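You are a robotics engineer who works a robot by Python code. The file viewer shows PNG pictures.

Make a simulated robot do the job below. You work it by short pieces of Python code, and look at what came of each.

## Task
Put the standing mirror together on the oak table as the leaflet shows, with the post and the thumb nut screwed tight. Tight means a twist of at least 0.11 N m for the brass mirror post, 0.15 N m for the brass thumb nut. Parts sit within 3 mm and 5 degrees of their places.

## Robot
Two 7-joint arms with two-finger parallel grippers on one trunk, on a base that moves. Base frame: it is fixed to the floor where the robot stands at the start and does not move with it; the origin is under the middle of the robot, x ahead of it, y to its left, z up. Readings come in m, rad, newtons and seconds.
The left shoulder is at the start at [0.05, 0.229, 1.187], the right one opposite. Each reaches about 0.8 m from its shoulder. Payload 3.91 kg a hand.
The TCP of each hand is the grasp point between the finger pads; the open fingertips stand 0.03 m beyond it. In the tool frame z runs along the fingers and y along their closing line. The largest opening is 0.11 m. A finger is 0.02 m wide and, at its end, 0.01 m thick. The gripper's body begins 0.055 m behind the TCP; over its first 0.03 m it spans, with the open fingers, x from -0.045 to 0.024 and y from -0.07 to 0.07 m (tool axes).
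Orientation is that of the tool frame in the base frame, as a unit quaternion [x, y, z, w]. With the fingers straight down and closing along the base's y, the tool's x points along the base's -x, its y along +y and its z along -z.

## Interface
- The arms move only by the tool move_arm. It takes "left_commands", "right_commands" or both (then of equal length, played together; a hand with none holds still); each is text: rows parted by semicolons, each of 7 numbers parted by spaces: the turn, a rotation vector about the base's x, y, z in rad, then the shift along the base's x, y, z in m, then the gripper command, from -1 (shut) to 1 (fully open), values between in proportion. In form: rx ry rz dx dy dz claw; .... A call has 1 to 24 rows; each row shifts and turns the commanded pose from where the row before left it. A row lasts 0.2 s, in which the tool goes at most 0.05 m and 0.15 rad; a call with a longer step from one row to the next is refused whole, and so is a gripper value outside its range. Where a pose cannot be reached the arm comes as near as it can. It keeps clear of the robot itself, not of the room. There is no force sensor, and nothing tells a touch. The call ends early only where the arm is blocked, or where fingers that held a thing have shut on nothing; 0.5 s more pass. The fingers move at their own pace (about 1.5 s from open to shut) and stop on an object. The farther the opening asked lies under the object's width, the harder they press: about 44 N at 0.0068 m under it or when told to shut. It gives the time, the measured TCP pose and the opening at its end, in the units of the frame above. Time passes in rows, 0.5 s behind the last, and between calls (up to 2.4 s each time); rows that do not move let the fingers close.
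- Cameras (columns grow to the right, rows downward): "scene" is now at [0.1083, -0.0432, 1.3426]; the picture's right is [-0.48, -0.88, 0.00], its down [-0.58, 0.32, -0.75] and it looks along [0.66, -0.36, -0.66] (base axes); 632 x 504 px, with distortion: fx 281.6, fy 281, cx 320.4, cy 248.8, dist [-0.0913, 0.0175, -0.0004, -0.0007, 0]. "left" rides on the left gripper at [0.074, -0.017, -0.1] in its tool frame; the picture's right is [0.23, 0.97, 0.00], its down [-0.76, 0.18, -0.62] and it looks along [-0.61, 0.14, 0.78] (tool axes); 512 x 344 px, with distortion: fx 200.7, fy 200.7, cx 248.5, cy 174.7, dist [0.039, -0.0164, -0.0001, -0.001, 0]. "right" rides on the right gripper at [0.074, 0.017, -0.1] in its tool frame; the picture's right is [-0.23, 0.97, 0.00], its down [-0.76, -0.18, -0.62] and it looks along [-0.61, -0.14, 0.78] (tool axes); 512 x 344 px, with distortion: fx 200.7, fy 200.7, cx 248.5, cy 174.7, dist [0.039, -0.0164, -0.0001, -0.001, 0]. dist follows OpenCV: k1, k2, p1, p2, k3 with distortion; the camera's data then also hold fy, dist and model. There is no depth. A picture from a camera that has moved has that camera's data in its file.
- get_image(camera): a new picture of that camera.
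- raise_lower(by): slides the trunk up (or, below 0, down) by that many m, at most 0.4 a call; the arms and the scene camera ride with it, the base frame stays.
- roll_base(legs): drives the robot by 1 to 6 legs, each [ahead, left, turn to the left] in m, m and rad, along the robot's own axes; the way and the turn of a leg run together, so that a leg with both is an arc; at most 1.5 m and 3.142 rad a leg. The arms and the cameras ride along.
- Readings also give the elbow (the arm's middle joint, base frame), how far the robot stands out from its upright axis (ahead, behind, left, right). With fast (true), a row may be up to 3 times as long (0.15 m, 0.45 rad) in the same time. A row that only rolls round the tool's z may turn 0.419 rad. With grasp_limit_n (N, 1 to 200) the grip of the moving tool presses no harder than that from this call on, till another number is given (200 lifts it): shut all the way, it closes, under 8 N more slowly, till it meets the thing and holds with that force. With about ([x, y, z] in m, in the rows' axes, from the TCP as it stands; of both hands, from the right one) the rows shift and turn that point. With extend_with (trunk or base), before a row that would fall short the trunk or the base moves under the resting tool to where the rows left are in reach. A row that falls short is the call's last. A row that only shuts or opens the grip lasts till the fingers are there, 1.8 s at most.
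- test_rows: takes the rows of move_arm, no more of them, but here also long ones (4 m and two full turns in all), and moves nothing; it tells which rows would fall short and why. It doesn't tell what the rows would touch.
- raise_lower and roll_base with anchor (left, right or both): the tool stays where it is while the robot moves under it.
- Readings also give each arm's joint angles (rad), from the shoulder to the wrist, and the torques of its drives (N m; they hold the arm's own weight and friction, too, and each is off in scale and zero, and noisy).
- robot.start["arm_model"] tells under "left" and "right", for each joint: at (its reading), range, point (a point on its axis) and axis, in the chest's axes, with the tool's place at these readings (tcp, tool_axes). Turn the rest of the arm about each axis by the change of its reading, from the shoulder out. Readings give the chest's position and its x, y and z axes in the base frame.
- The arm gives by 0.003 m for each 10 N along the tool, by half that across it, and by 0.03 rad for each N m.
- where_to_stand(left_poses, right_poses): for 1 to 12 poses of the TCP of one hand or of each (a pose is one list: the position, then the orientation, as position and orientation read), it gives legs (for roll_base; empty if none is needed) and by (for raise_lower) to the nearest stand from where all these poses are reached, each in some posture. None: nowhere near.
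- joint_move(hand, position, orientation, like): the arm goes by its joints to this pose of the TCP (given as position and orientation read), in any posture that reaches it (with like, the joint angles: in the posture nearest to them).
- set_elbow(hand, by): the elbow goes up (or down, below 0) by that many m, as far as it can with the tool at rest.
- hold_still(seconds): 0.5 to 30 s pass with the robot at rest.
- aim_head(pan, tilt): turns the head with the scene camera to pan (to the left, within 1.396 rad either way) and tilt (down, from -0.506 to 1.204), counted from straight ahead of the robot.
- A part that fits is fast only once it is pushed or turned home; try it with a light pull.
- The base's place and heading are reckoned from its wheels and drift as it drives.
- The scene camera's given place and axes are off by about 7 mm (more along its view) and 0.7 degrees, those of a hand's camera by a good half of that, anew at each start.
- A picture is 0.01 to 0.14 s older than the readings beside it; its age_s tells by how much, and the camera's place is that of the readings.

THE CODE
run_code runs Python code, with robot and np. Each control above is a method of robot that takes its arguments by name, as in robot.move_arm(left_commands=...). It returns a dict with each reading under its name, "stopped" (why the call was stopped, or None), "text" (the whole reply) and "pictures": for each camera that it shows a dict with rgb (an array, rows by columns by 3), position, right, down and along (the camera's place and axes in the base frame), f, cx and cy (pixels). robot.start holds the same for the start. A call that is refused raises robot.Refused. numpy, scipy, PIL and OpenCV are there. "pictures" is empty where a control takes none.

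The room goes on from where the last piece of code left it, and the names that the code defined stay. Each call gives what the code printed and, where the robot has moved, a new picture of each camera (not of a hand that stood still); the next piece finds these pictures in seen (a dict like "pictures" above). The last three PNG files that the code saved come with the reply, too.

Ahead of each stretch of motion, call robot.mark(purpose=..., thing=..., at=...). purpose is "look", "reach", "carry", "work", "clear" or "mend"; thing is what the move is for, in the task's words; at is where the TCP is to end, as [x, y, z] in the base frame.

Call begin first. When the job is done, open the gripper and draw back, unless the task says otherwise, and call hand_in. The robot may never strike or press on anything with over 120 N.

Request:
begin()

```text
The code runs in /workdir/runs/start0.
time_s: 0.0
left_position: [0.4797, -0.0164, 1.057]
left_orientation: [0.0, 1.0, 0.0, 0.0]
left_finger_gap: 0.11
left_joint angles: [1.595, 0.145, -1.414, 1.363, -1.58, 1.733, -1.923]
left_joint torques: [12.67, 0.5, 7.69, 0.81, -0.06, 0.23, 0.3]
left_elbow: [0.358, 0.2564, 1.1973]
right_position: [0.2933, -0.3407, 1.1062]
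right_orientation: [0.0, 1.0, -0.001, 0.0]
right_finger_gap: 0.1099
right_joint angles: [-0.178, 1.684, 0.552, 2.292, -1.236, 1.772, -2.346]
right_joint torques: [3.51, 9.83, 3.53, -2.34, -0.02, 0.08, 0.0]
right_elbow: [0.0739, -0.5387, 1.2295]
trunk travel left (down, up): [-0.407, 0.096]
robot x, y, heading: [-0.0004, 0.003, -0.005]
stands out: [0.525, 0.295, 0.317, 0.602]
chest position: [0.0001, 0.001, 1.188]
chest axes: [[1.0, 0.0, 0.0], [0.0, 1.0, 0.0], [0.0, 0.0, 1.0]]
head pan, tilt: [-0.501, 0.723]
at 0 s; pictures: scene, right, left
```

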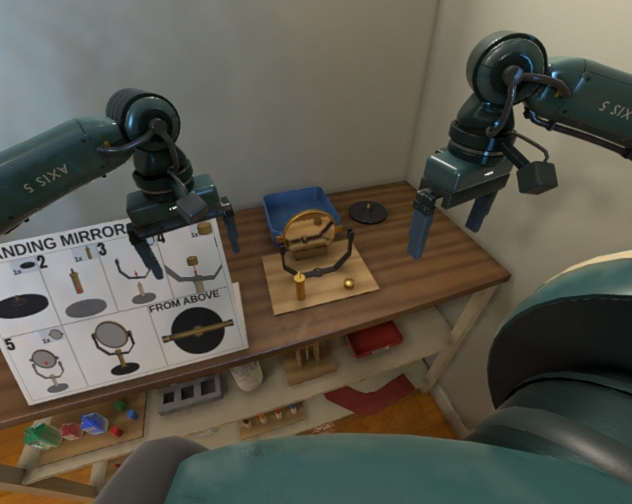

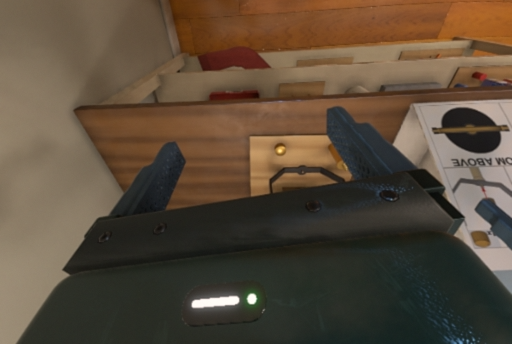

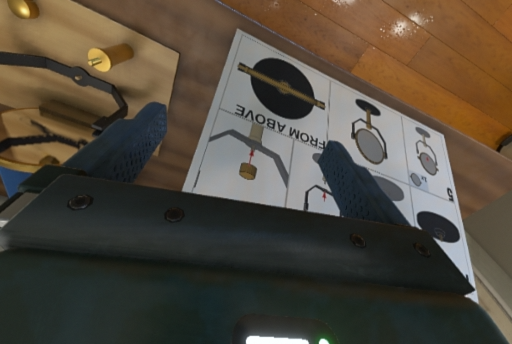

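```python
from PIL import Image
import cv2, json
S=robot.start
print(S.keys())
print(S['arm_model'])
for k,p in S['pictures'].items():
    print(k,{a:b for a,b in p.items() if a!='rgb'})
def crop(p,box,s=4,name='c.png'):
    im=Image.fromarray(np.asarray(p['rgb']).astype(np.uint8)).crop(box)
    im=im.resize((im.width*s,im.height*s),Image.BICUBIC); im.save(name)
sc=S['pictures']['scene']
crop(sc,(0,210,260,410),5,'a.png')
crop(sc,(250,170,410,325),7,'b.png')
crop(S['pictures']['left'],(0,0,512,260),3,'c.png')
```

```text
dict_keys(['stopped', 'text', 'time_s', 'left_position', 'left_orientation', 'left_finger_gap', 'left_joint angles', 'left_joint torques', 'left_elbow', 'right_position', 'right_orientation', 'right_finger_gap', 'right_joint angles', 'right_joint torques', 'right_elbow', 'trunk travel left (down, up)', 'robot x, y, heading', 'stands out', 'chest position', 'chest axes', 'head pan, tilt', 'pictures', 'arm_model'])
{'left': {'at': [1.59593, 0.14521, -1.41372, 1.36258, -1.5797, 1.73311, -1.92283], 'range': [[-1.15192, 2.96706], [-0.40143, 2.56563], [-2.56563, 2.56563], [0.03491, 2.51327], [-2.86234, 2.86234], [-2.00713, 2.00713], [-3.00197, 3.00197]], 'point': [[0.05, 0.1646, 0.0], [0.05, 0.229, 0.0], [0.142, 0.2425, 0.0023], [0.3594, 0.2543, 0.0109], [0.4109, 0.1723, 0.0262], [0.4803, -0.0167, 0.0592], [0.4803, -0.0167, 0.0042]], 'axis': [[0.0, -1.0, 0.0], [-0.0251, 0.0, 0.9997], [-0.9892, -0.1447, -0.0248], [0.0474, -0.1548, -0.9868], [-0.3404, 0.9263, -0.1617], [0.9386, 0.3449, -0.0001], [0.0, 0.0001, 1.0]], 'slides': [False, False, False, False, False, False, False], 'tcp': [0.4803, -0.0167, -0.1308], 'tool_axes': [[-1.0, 0.0, 0.0], [0.0, 1.0, -0.0001], [0.0, -0.0001, -1.0]]}, 'right': {'at': [-0.17767, 1.68424, 0.55205, 2.29109, -1.23587, 1.77186, -2.34572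], 'range': [[-1.15192, 2.96706], [-0.40143, 2.56563], [-2.56563, 2.56563], [0.03491, 2.51327], [-2.86234, 2.86234], [-2.00713, 2.00713], [-3.00197, 3.00197]], 'point': [[0.05, -0.1646, 0.0], [0.05, -0.229, 0.0], [0.0519, -0.3214, 0.0104], [0.0748, -0.5358, 0.0418], [0.1532, -0.4828, 0.0673], [0.2931, -0.34, 0.1079], [0.2931, -0.34, 0.0529]], 'axis': [[0.0, -1.0, 0.0], [-0.9842, 0.0, 0.1768], [0.02, -0.9936, 0.1114], [-0.3666, 0.0964, 0.9254], [0.6859, 0.7, 0.1988], [-0.7142, 0.7, -0.0006], [-0.0002, -0.0011, -1.0]], 'slides': [False, False, False, False, False, False, False], 'tcp': [0.2931, -0.3402, -0.0821], 'tool_axes': [[-1.0, 0.0003, 0.0002], [0.0003, 1.0, -0.0011], [-0.0002, -0.0011, -1.0]]}}
scene {'position': array([ 0.1083, -0.0432,  1.3426]), 'right': array([-0.48  , -0.8773,  0.    ]), 'down': array([-0.5806,  0.3177, -0.7497]), 'along': array([ 0.6576, -0.3598, -0.6618]), 'f': 281.6, 'cx': 320.4, 'cy': 248.8, 'fy': 281.0, 'dist': array([-0.0913,  0.0175, -0.0004, -0.0007,  0.    ]), 'model': 'radial', 'age_s': 0.106}
right {'position': array([ 0.2194, -0.3239,  1.2038]), 'right': array([ 0.2288,  0.9735, -0.0014]), 'down': array([ 0.7617, -0.1782,  0.6229]), 'along': array([ 0.6062, -0.1437, -0.7822]), 'f': 200.7, 'cx': 248.5, 'cy': 174.7, 'fy': 200.7, 'dist': array([ 0.039 , -0.0164, -0.0001, -0.001 ,  0.    ]), 'model': 'radial', 'age_s': 0.097}
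left {'position': array([ 0.4057, -0.0328,  1.1577]), 'right': array([-2.287e-01,  9.735e-01, -7.000e-04]), 'down': array([0.7611, 0.1792, 0.6234]), 'along': array([ 0.607 ,  0.1419, -0.782 ]), 'f': 200.7, 'cx': 248.5, 'cy': 174.7, 'fy': 200.7, 'dist': array([ 0.039 , -0.0164, -0.0001, -0.001 ,  0.    ]), 'model': 'radial', 'age_s': 0.096}
at 0 s; pictures: a.png, b.png, c.png
```

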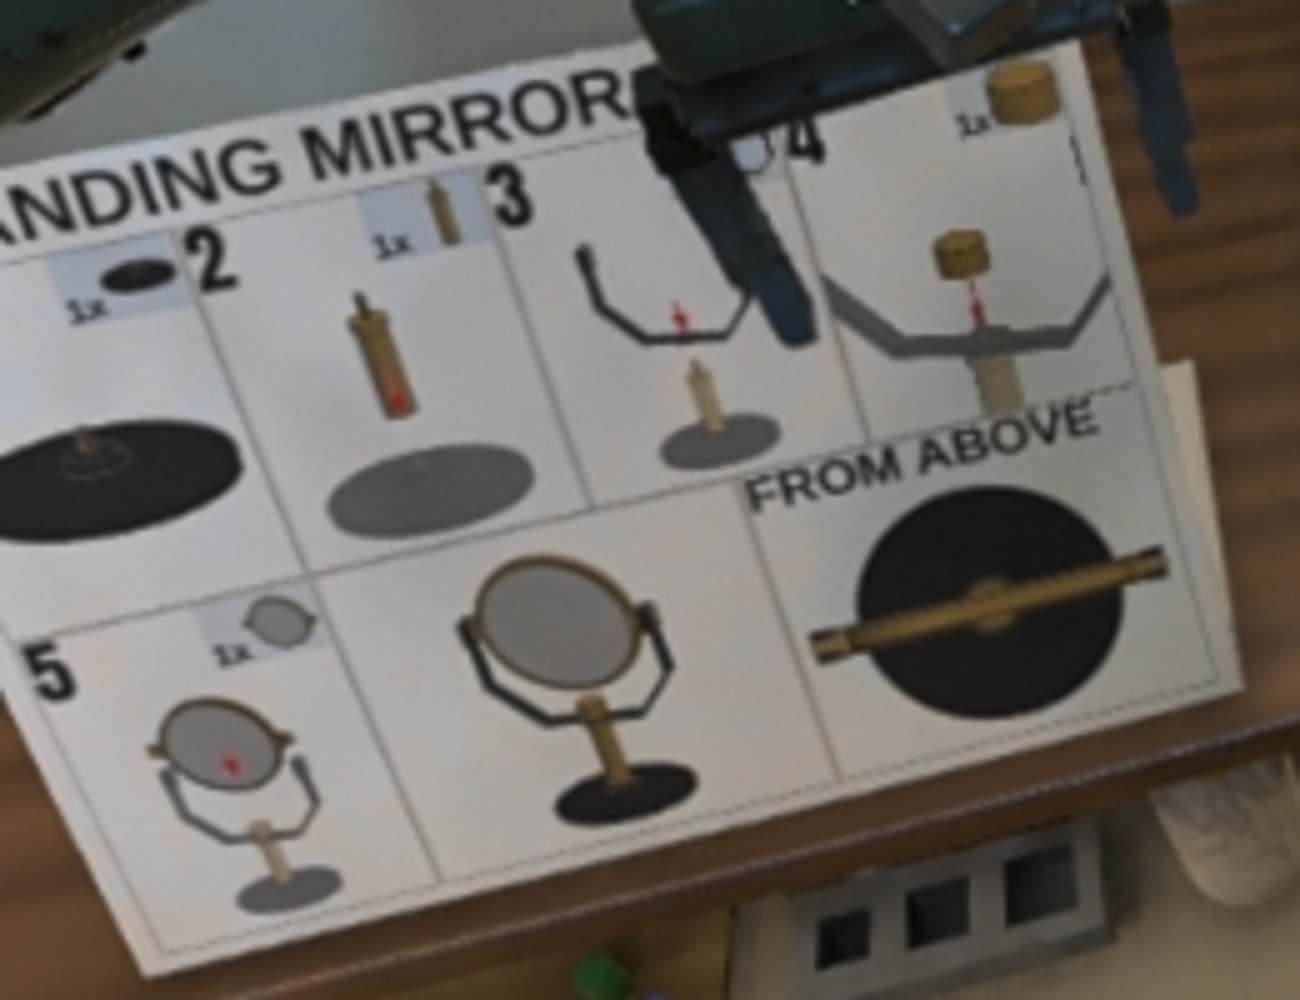

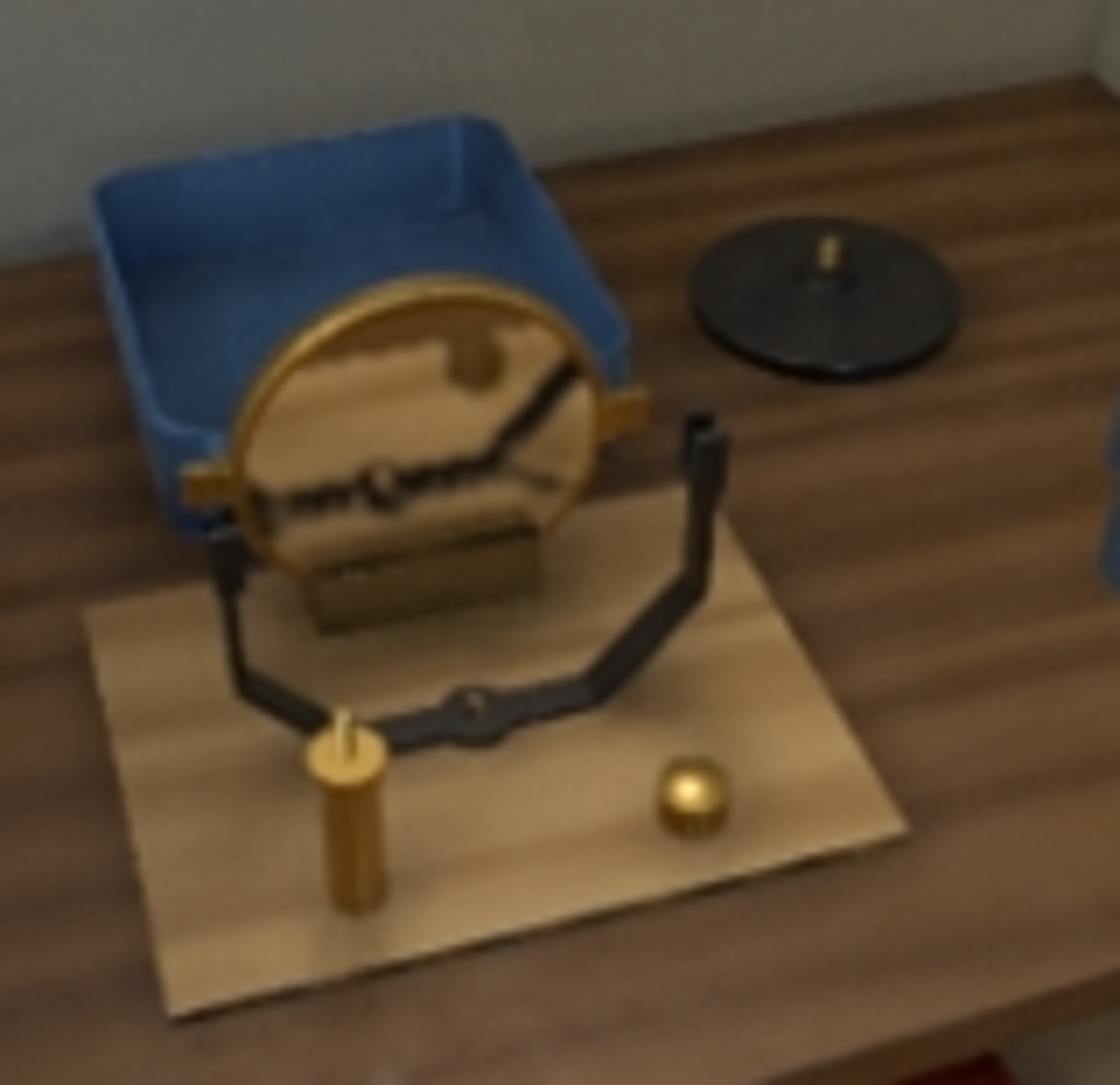

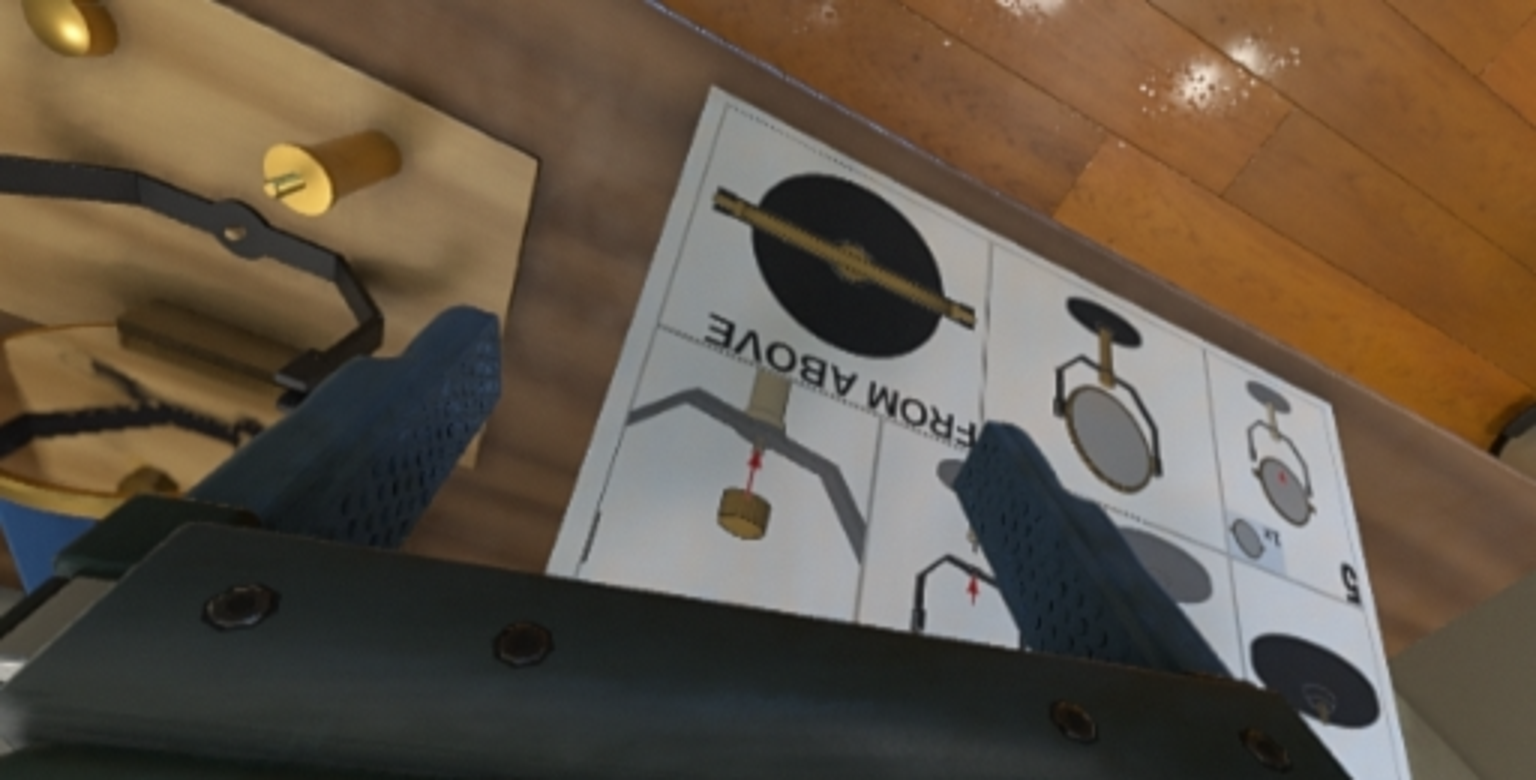

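```python
def grab(cam,n=6):
    ps=[]
    for i in range(n):
        r=robot.get_image(camera=cam); ps.append(r['pictures'][cam])
    p=dict(ps[-1]); p['rgb']=np.mean([q['rgb'].astype(float) for q in ps],0)
    return p
def K(p): return np.array([[p['f'],0,p['cx']],[0,p.get('fy',p['f']),p['cy']],[0,0,1.]])
def Rc(p):
    R=np.array([p['right'],p['down'],p['along']],float).T
    u,s,vt=np.linalg.svd(R); return u@vt
def ray(p,uv):
    n=cv2.undistortPointsIter(np.array([[uv]],float),K(p),np.array(p['dist'],float),None,None,(cv2.TERM_CRITERIA_COUNT|cv2.TERM_CRITERIA_EPS,50,1e-9))[0,0]
    d=Rc(p)@np.array([n[0],n[1],1.]); return np.array(p['position'],float),d/np.linalg.norm(d)
def proj(p,X):
    X=np.atleast_2d(np.array(X,float)); Y=(X-p['position'])@Rc(p)
    uv,_=cv2.projectPoints(Y,np.zeros(3),np.zeros(3),K(p),np.array(p['dist'],float)); return uv[:,0]
def onz(p,uv,z):
    o,d=ray(p,uv); return o+d*(z-o[2])/d[2]
def tri(*obs):
    A=np.zeros((3,3));b=np.zeros(3);rs=[]
    for p,uv in obs:
        o,d=ray(p,uv);M=np.eye(3)-np.outer(d,d);A+=M;b+=M@o;rs.append((o,M))
    X=np.linalg.solve(A,b)
    return X.round(4),[round(float(np.linalg.norm(M@(X-o))),4) for o,M in rs]
from PIL import ImageDraw
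def crop(p,box,s=4,name='c.png',grid=10,pts=None,gam=1.0):
    a=np.clip(255*(np.asarray(p['rgb'])/255.)**gam,0,255).astype(np.uint8)
    im=Image.fromarray(a).crop(box)
    im=im.resize((im.width*s,im.height*s),Image.BICUBIC)
    d=ImageDraw.Draw(im)
    if grid:
        for x in range(-(-box[0]//grid)*grid,box[2],grid):
            X=(x-box[0]+.5)*s; d.line([X,0,X,8],fill=(255,255,0)); d.text((X+2,8),str(x),fill=(255,255,0))
            for y in range(-(-box[1]//grid)*grid,box[3],grid):
                Y=(y-box[1]+.5)*s; d.ellipse([X-1,Y-1,X+1,Y+1],fill=(0,255,255))
        for y in range(-(-box[1]//grid)*grid,box[3],grid):
            Y=(y-box[1]+.5)*s; d.line([0,Y,8,Y],fill=(255,255,0)); d.text((10,Y-4),str(y),fill=(255,255,0))
    if pts is not None:
        for u,v in pts:
            X=(u-box[0]+.5)*s;Y=(v-box[1]+.5)*s; d.ellipse([X-1.5,Y-1.5,X+1.5,Y+1.5],fill=(255,0,0))
    im.save(name)
s0=grab('scene');l0=grab('left');r0=grab('right')
crop(s0,(255,180,400,320),8,'a.png',gam=.8)
crop(l0,(0,0,190,190),6,'b.png',gam=.8)
crop(r0,(240,120,370,210),9,'c.png',gam=.8)
```

```text
at 0 s; pictures: a.png, b.png, c.png
```

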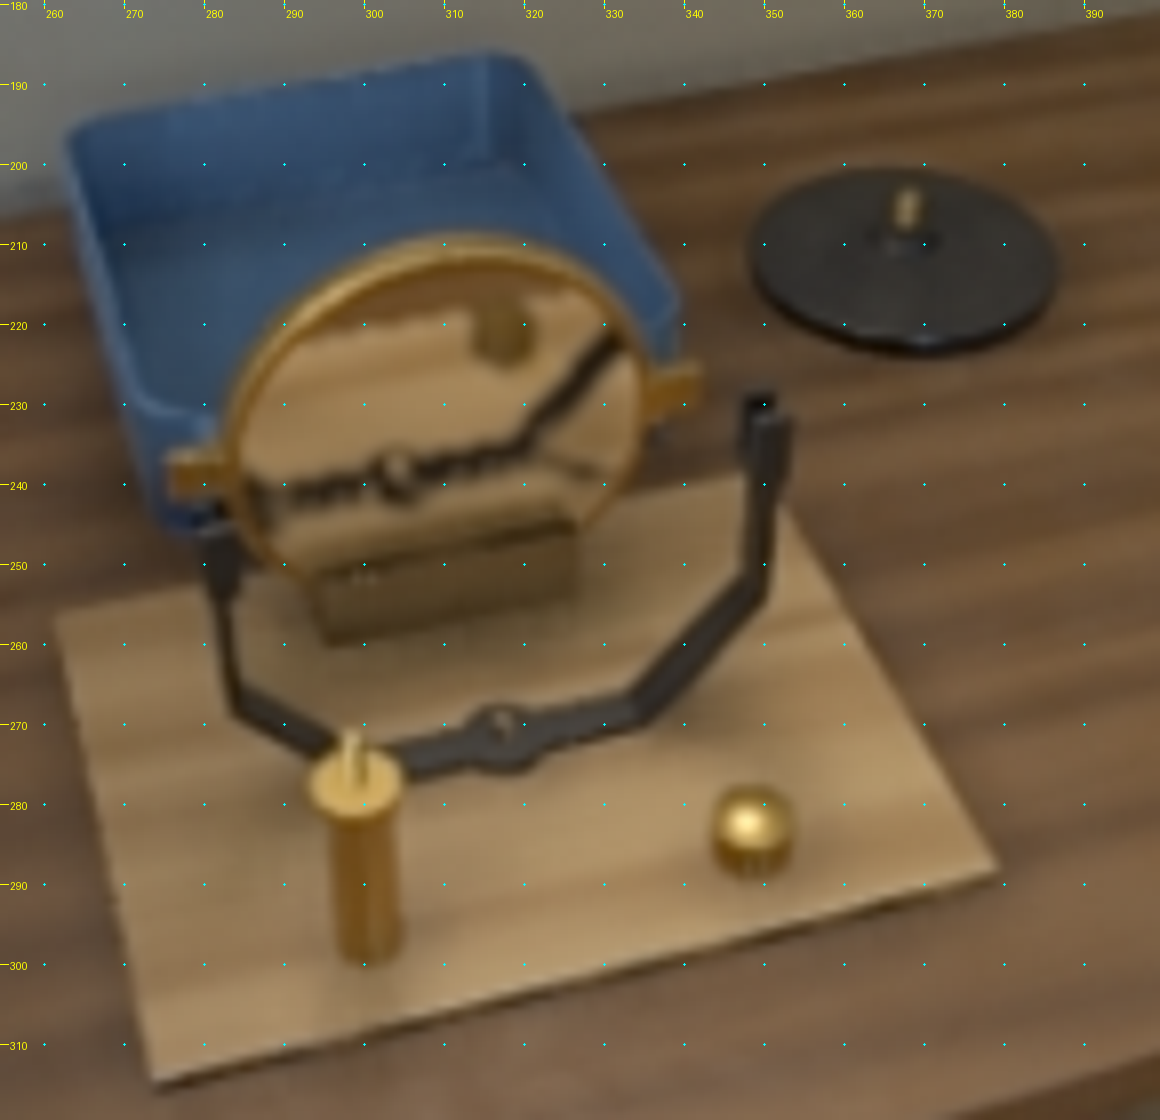

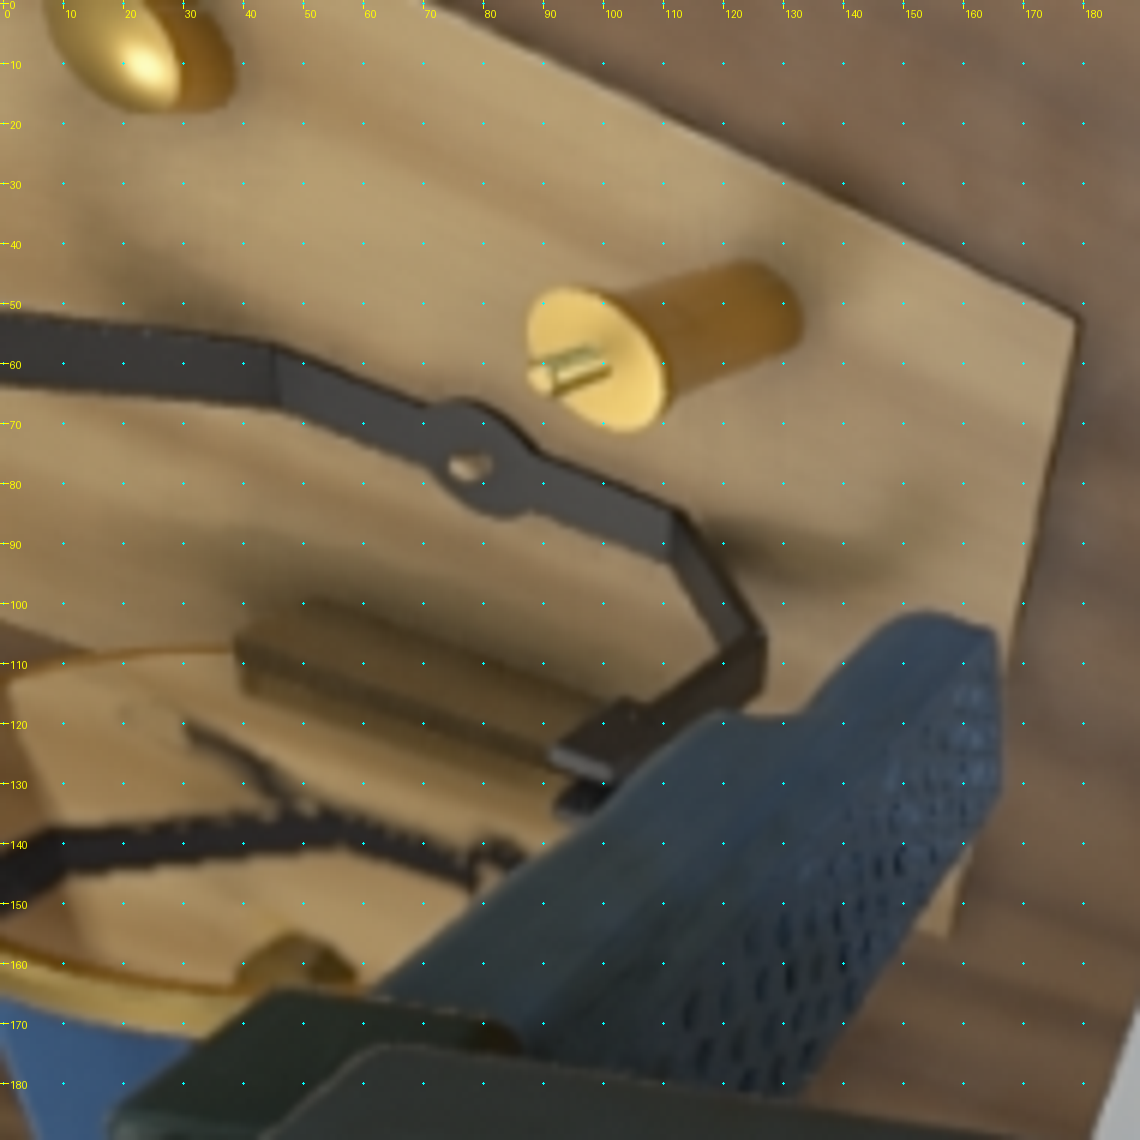

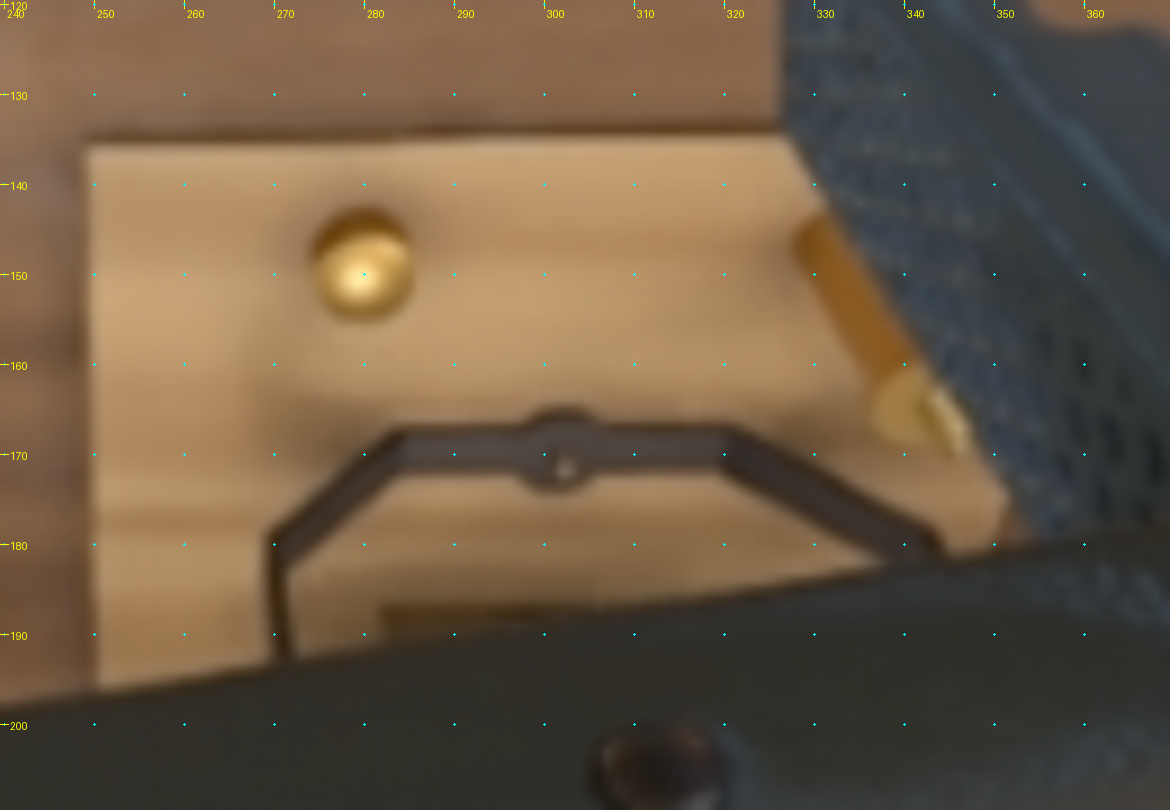

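```python
print('posttip',tri((s0,(298.3,271.3)),(l0,(89.7,62.3)),(r0,(346,168.5))))
print('postflange',tri((s0,(299,277.4)),(l0,(98.8,59.3))))
print('yokehole',tri((s0,(317.2,270.7)),(l0,(78,77)),(r0,(302,170.5))))
print('nut',tri((s0,(348.6,282.3)),(l0,(18,5)),(r0,(279.8,150.3))))
print('matFR',tri((s0,(379.5,287.7)),(r0,(249,135.7))))
print('matFL',tri((s0,(273.6,314.7)),(l0,(179,53))))
print('matBL',tri((s0,(261,256.5)),(l0,(157.5,155.5))))
print('yokeR bend',tri((s0,(334,267.7)),(l0,(45.3,62.3)),(r0,(284,170))))
print('yokeL bend',tri((l0,(111,89)),(r0,(320.5,170))))
print('yokeL top near',tri((s0,(281.5,245)),(l0,(96,126.5))))
```

```text
posttip (array([ 0.49  , -0.1981,  0.9031]), [0.0107, 0.004, 0.0081])
postflange (array([ 0.4896, -0.1957,  0.8934]), [0.0064, 0.0064])
yokehole (array([ 0.5393, -0.2682,  0.8263]), [0.0104, 0.0039, 0.0086])
nut (array([ 0.4632, -0.3123,  0.8354]), [0.0091, 0.004, 0.0068])
matFR (array([ 0.4066, -0.3648,  0.8496]), [0.0065, 0.0065])
matFL (array([ 0.4719, -0.1219,  0.8321]), [0.0053, 0.0053])
matBL (array([ 0.6562, -0.1601,  0.8339]), [0.007, 0.007])
yokeR bend (array([ 0.5292, -0.3103,  0.8248]), [0.011, 0.0045, 0.0087])
yokeL bend (array([ 0.5479, -0.2232,  0.8165]), [0.0024, 0.0024])
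yokeL top near (array([ 0.5513, -0.1866,  0.9408]), [0.0071, 0.0071])
at 0 s; pictures: none, as the robot has not moved
```

```python
for n,uv,z in [('base',(367.5,211.3),.83),('baseL',(348,211),.83),('baseR',(386.7,213),.83),('tblFR',(511,277),.82),('tblBR',(405,181),.82),('tblF',(250,356),.82),('tblF2',(10,420),.82),('tblB',(255,207),.82),('boxBL',(263,196),.88),('boxBR',(319,186),.88),('boxFR',(339,217),.88),('boxFL',(272,231),.88),('floorcorner',(432,392),0),('floorwall',(465,432),0),('leafFR',(248,347),.82),('leafFL',(29,404),.82)]:
    print(n,onz(s0,uv,z).round(3))
print('leafFR',tri((s0,(248,347)),(l0,(238,28))))
print('leafFL',tri((s0,(29,404.5)),(l0,(443,134))))
for p in (s0,l0,r0): print(p['position'],p['along'],p['right'])
r=robot.get_image(camera='right');print(r['text'],r.keys())
crop(s0,(0,0,632,504),2,'a.png',grid=50,gam=.8)
crop(r0,(0,0,512,344),3,'b.png',grid=20,gam=.7)
```

```text
base [ 0.706 -0.545  0.83 ]
baseL [ 0.738 -0.49   0.83 ]
baseR [ 0.669 -0.595  0.83 ]
tblFR [ 0.29  -0.712  0.82 ]
tblBR [ 0.822 -0.813  0.82 ]
tblF [ 0.412 -0.05   0.82 ]
tblF2 [0.488 0.377 0.82 ]
tblB [ 0.923 -0.236  0.82 ]
boxBL [ 0.879 -0.257  0.88 ]
boxBR [ 0.849 -0.443  0.88 ]
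boxFR [ 0.663 -0.407  0.88 ]
boxFL [ 0.694 -0.216  0.88 ]
floorcorner [ 0.301 -0.744  0.   ]
floorwall [ 0.098 -0.746  0.   ]
leafFR [ 0.433 -0.053  0.82 ]
leafFL [0.505 0.351 0.82 ]
leafFR (array([ 0.4246, -0.0476,  0.8331]), [0.0052, 0.0052])
leafFL (array([0.4921, 0.339 , 0.8331]), [0.0017, 0.0017])
[ 0.1083 -0.0432  1.3426] [ 0.6576 -0.3598 -0.6618] [-0.48   -0.8773  0.    ]
[ 0.4057 -0.0328  1.1577] [ 0.607   0.1419 -0.782 ] [-2.287e-01  9.735e-01 -7.000e-04]
[ 0.2194 -0.3239  1.2038] [ 0.6062 -0.1437 -0.7822] [ 0.2288  0.9735 -0.0014]
taken dict_keys(['stopped', 'text', 'taken', 'pictures'])
at 0 s; pictures: a.png, b.png
```

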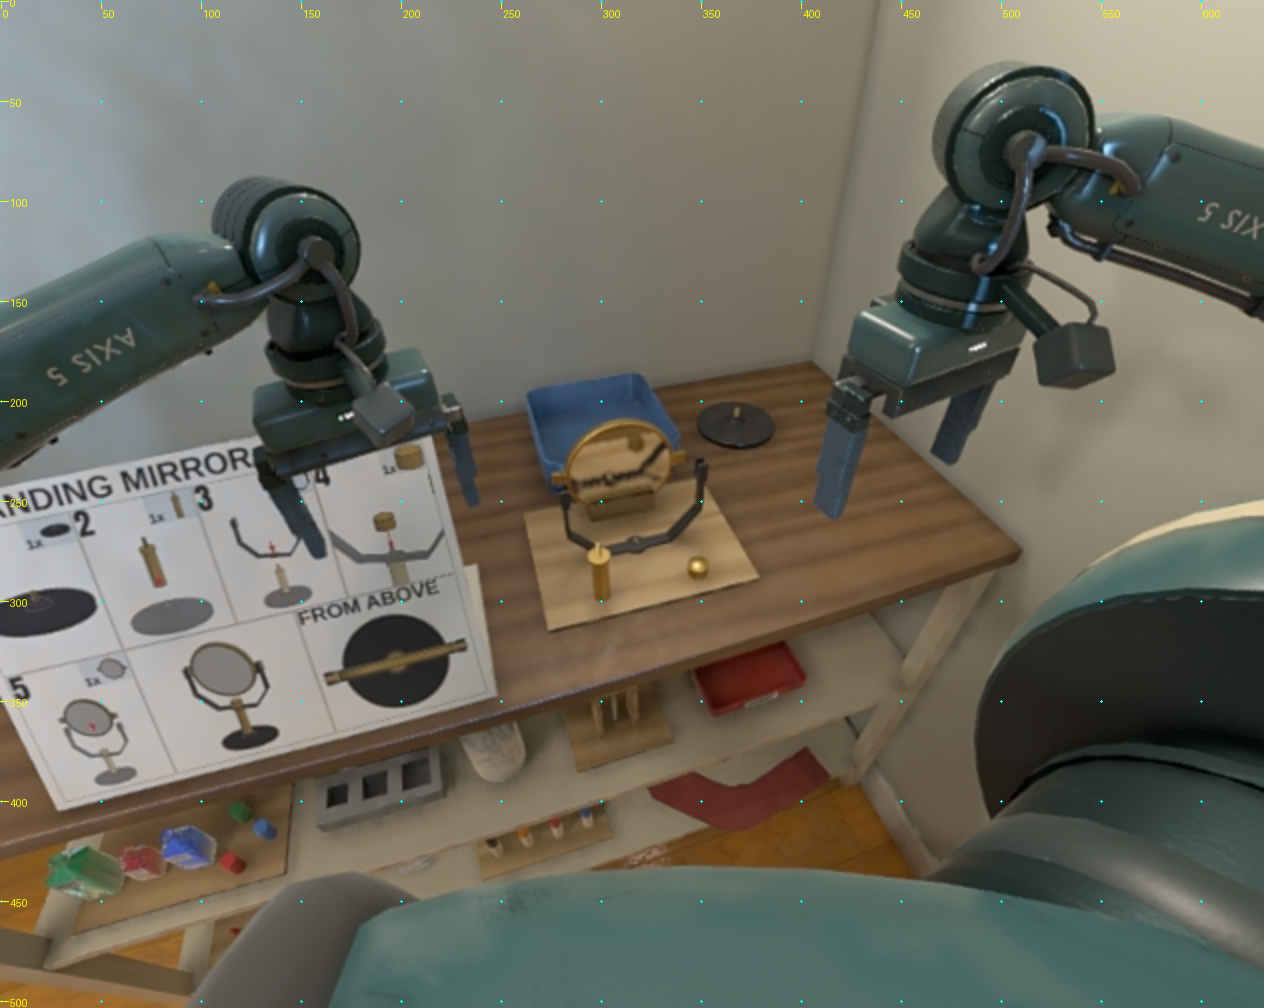

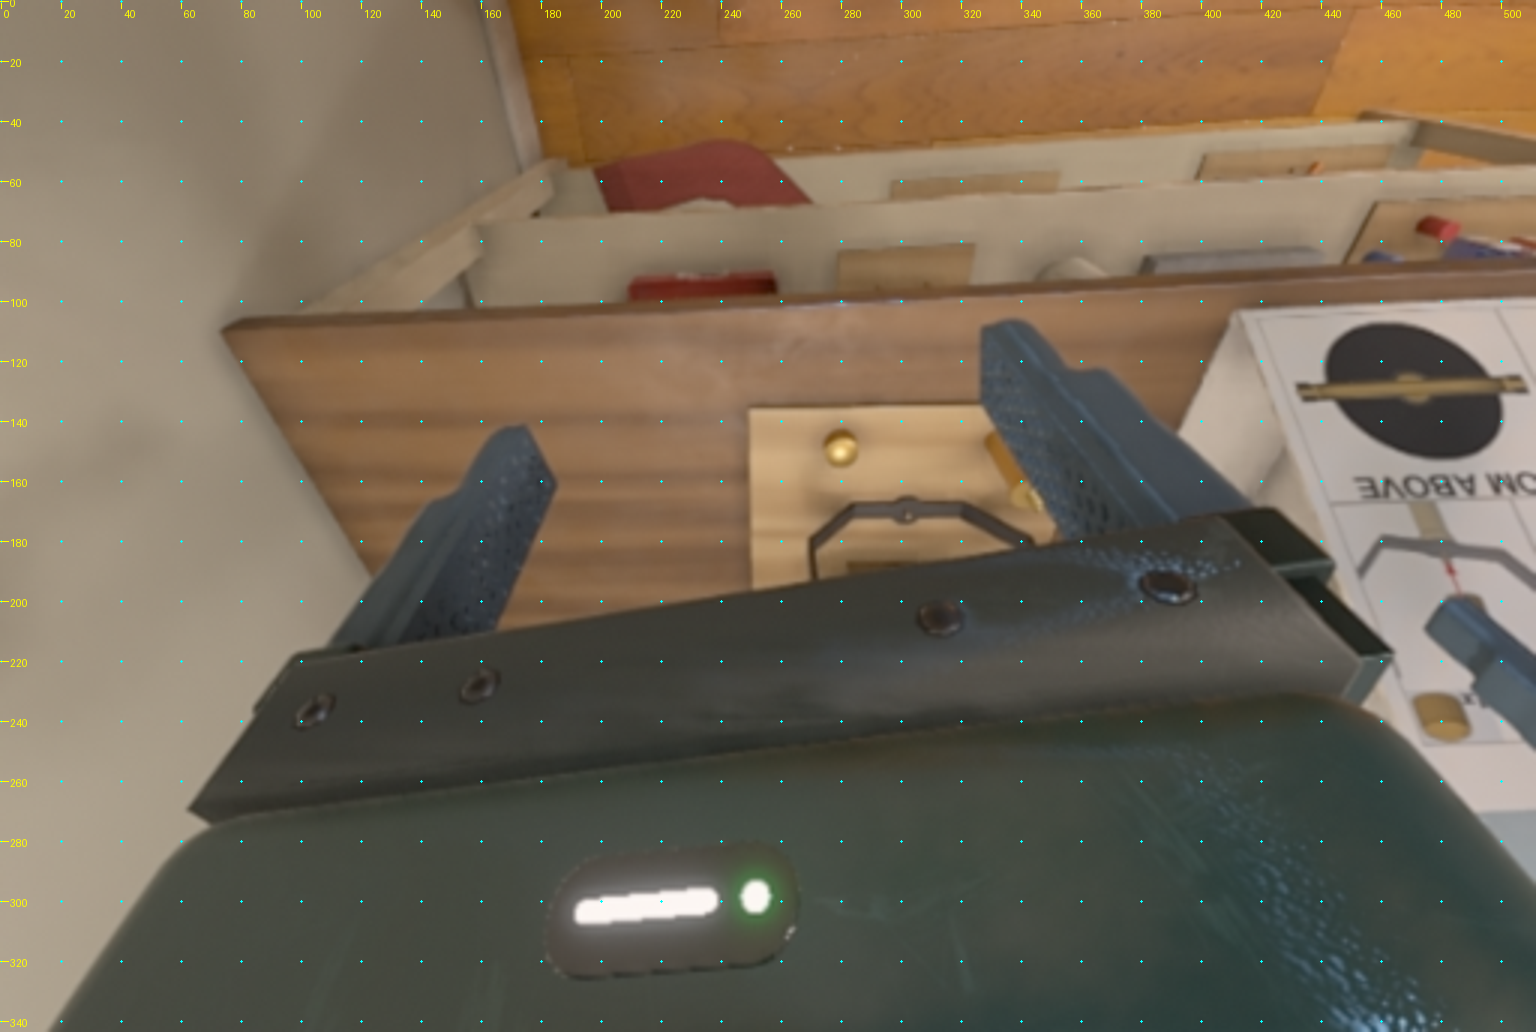

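```python
print(robot.where_to_stand(right_poses=[[0.70,-0.545,0.91,0,1,0,0],[0.70,-0.545,1.12,0,1,0,0],[0.49,-0.197,0.9,0,1,0,0],[0.463,-0.312,0.86,0,1,0,0]])['text'])
crop(s0,(110,180,260,370),7,'a.png',gam=.8)
crop(l0,(130,10,480,250),4,'b.png',gam=.8,grid=20)
crop(s0,(395,130,565,290),7,'c.png',gam=.7)
```

```text
legs: [[0.075, -0.15, 0.0], [0.0, 0.0, 0.524]]
by: 0.0
at 0 s; pictures: scene, a.png, b.png, c.png
```

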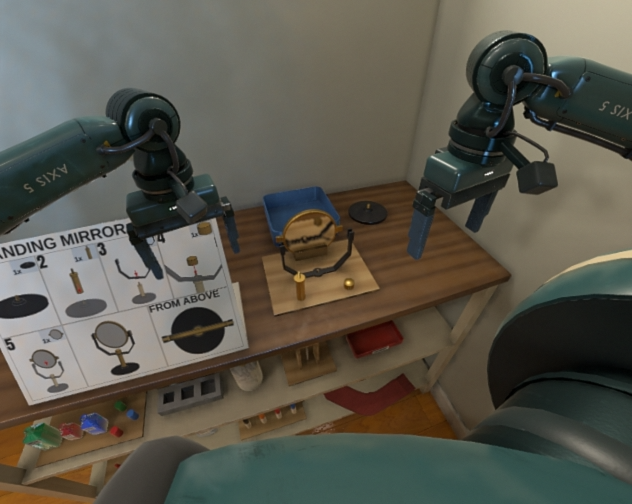

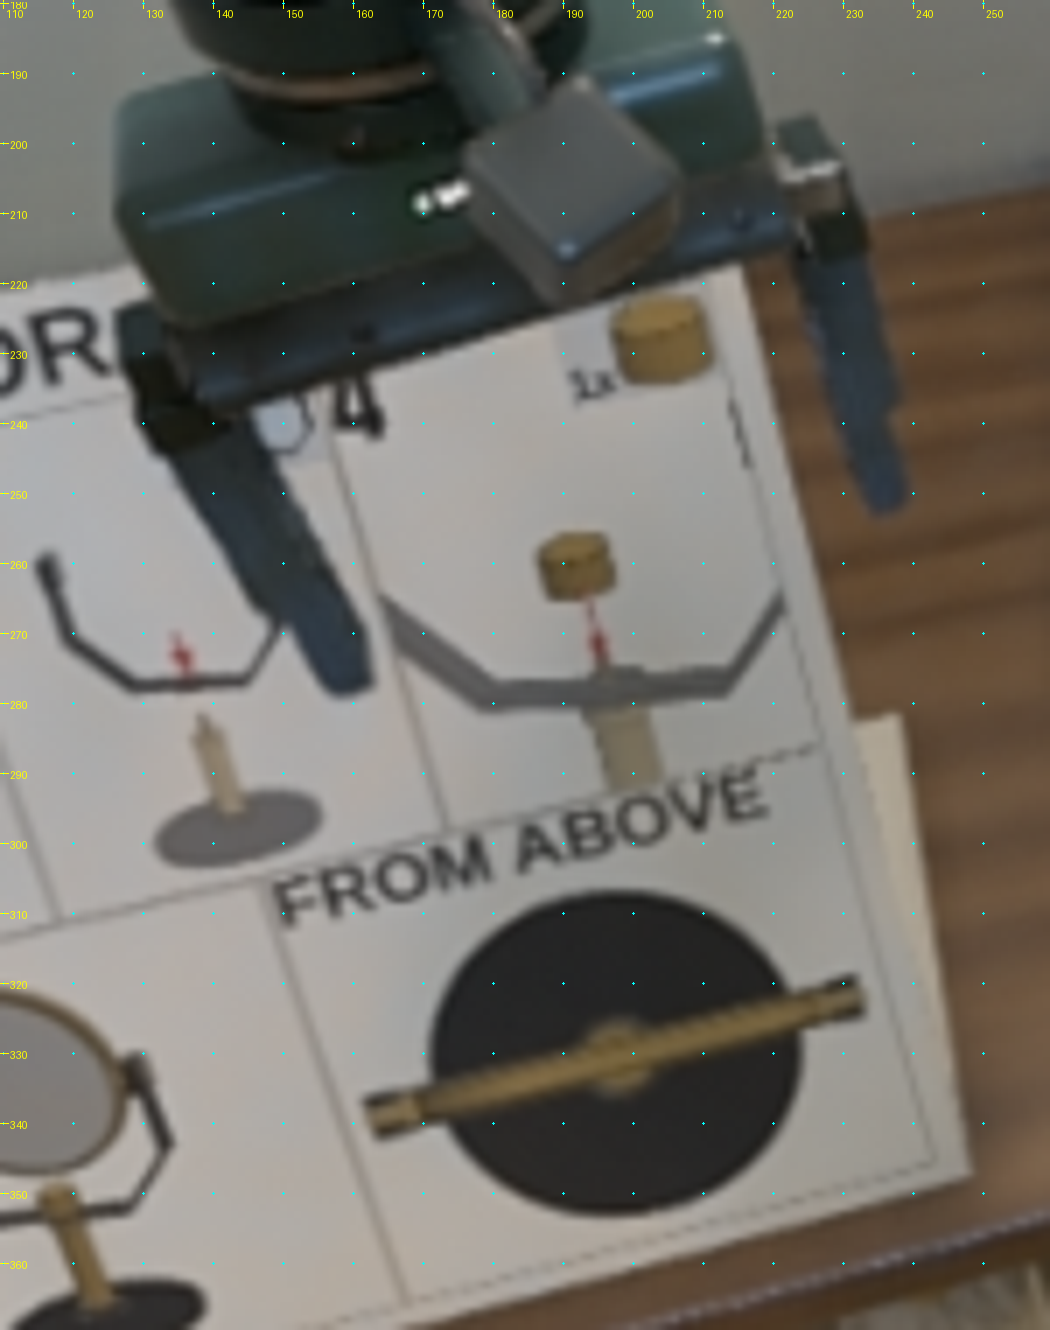

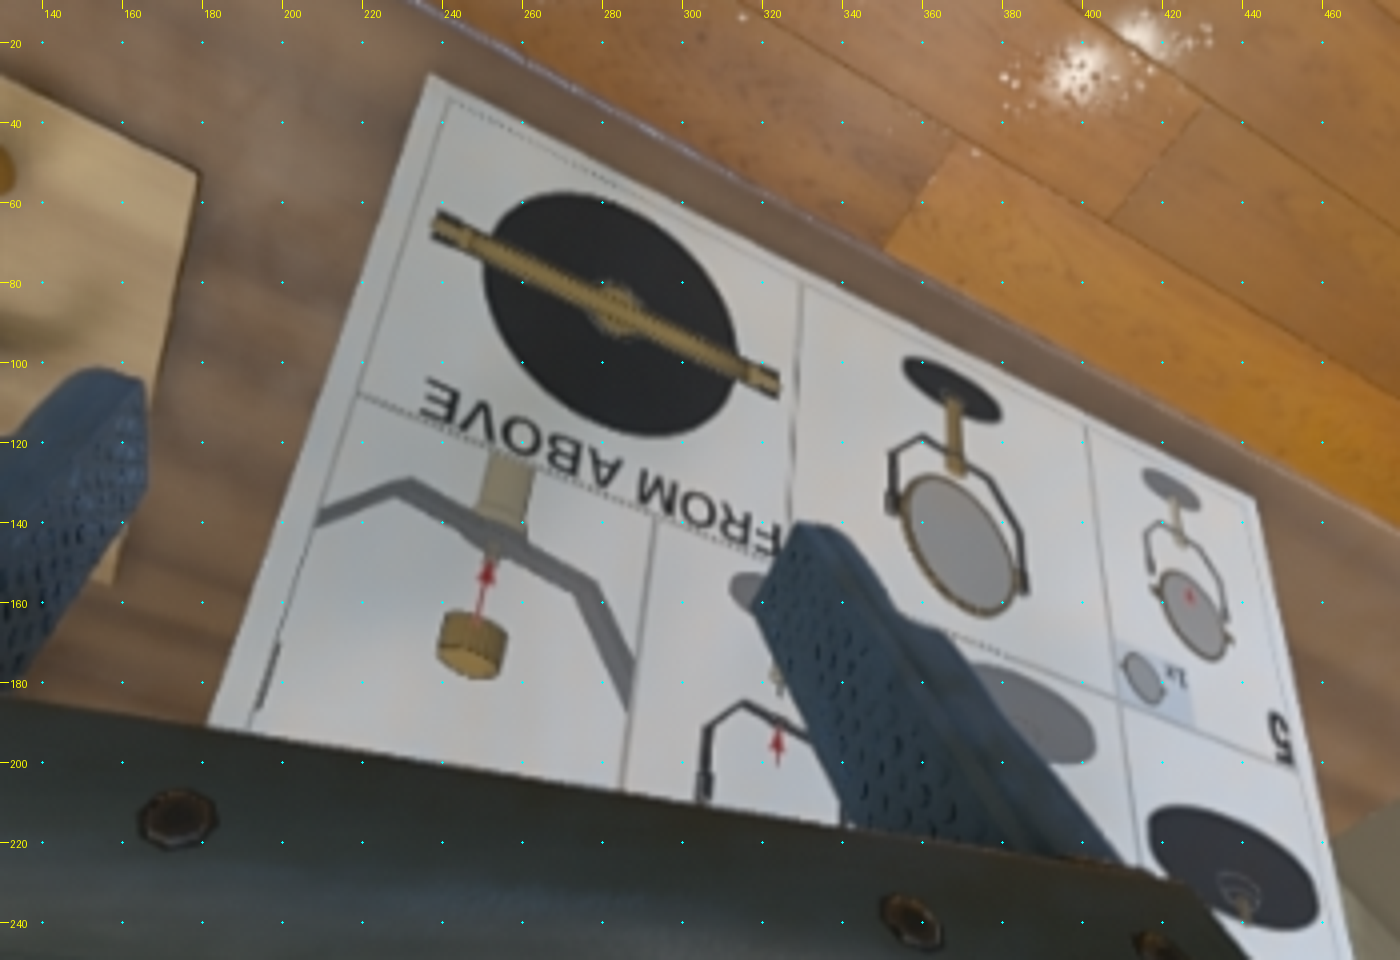

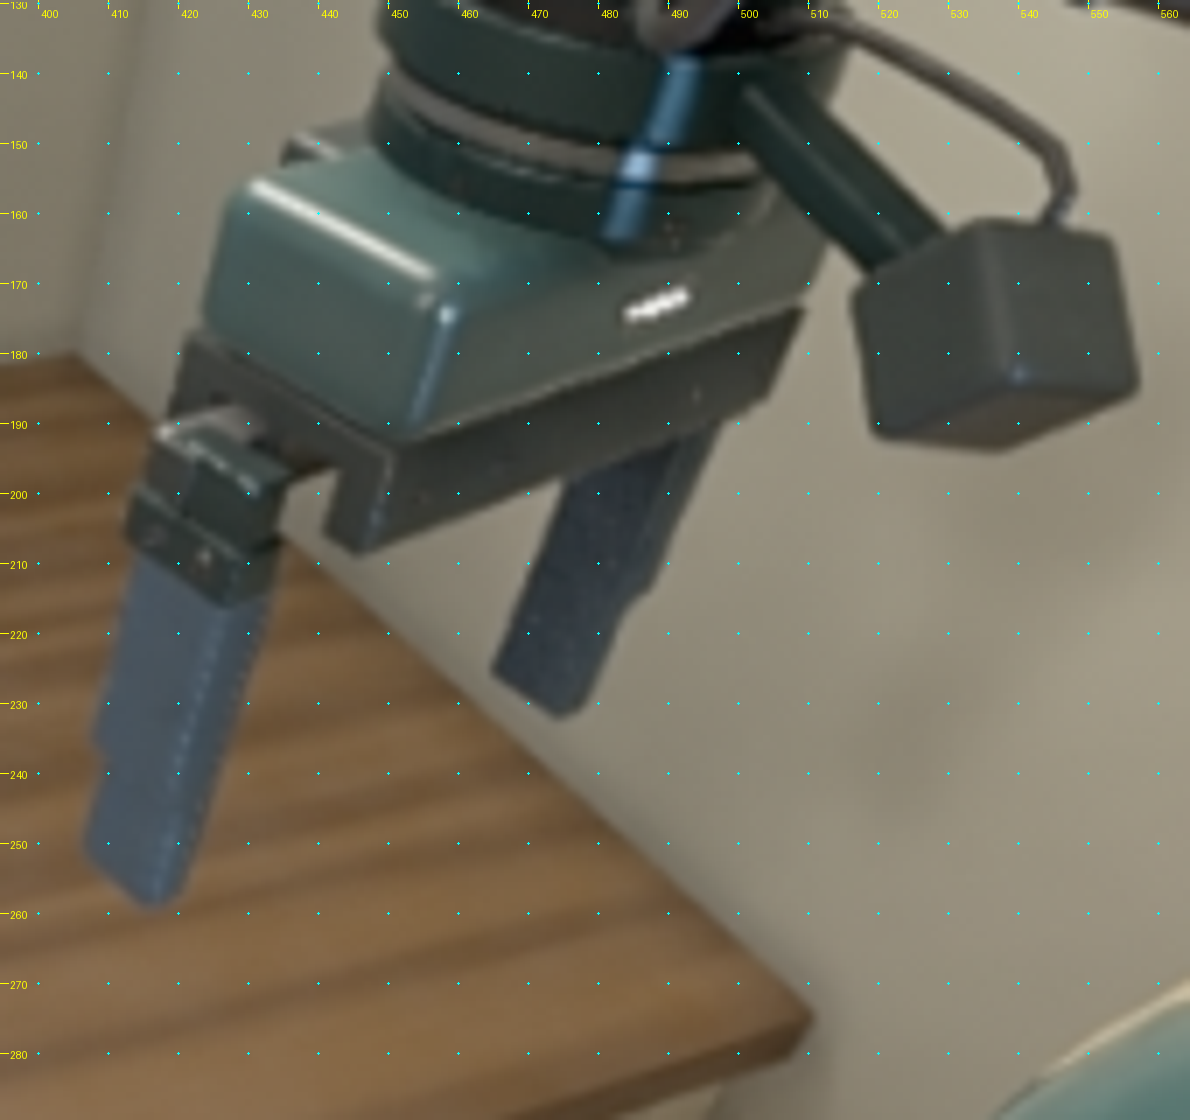

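```python
from scipy.spatial.transform import Rotation as Ro
def pose(r,h='right'): return np.array(r[h+'_position'],float),Ro.from_quat(r[h+'_orientation']).as_matrix()
def tips(r,h='right'):
    t,R=pose(r,h);g=r[h+'_finger_gap']/2
    return np.array([t+R@np.array([x,s*(g+e),.03]) for s in(-1,1) for e in (0,.01) for x in(.01,-.01)])
print(proj(r0,tips(S)).round(1)); print(proj(l0,tips(S,'left')).round(1)); print(proj(s0,tips(S)).round(1));print(proj(s0,tips(S,'left')).round(1))
crop(r0,(130,90,380,200),6,'a.png',gam=.7,pts=proj(r0,tips(S)))
crop(l0,(120,85,370,195),6,'b.png',gam=.7,pts=proj(l0,tips(S,'left')))
crop(s0,(140,200,500,300),4,'c.png',gam=.7,pts=proj(s0,np.vstack([tips(S),tips(S,'left')])))
```

```text
[[173.7 150.3]
 [185.2 171.3]
 [161.1 152.9]
 [173.5 173.5]
 [327.2 117.5]
 [326.9 143.5]
 [343.2 114. ]
 [341.5 140.6]]
[[170.6 115.4]
 [170.9 141.2]
 [154.8 111.9]
 [156.5 138.3]
 [321.8 148.1]
 [310.6 168.9]
 [334.1 150.6]
 [322.  171.1]]
[[468.1 239.6]
 [458.  232.5]
 [472.3 237.6]
 [462.2 230.6]
 [415.1 264.3]
 [405.3 255.5]
 [409.6 266.8]
 [399.9 257.9]]
[[229.5 259.6]
 [226.4 252.5]
 [235.4 257.6]
 [232.2 250.6]
 [159.7 283.2]
 [158.5 274.8]
 [153.  285.5]
 [152.  277. ]]
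at 0 s; pictures: a.png, b.png, c.png
```

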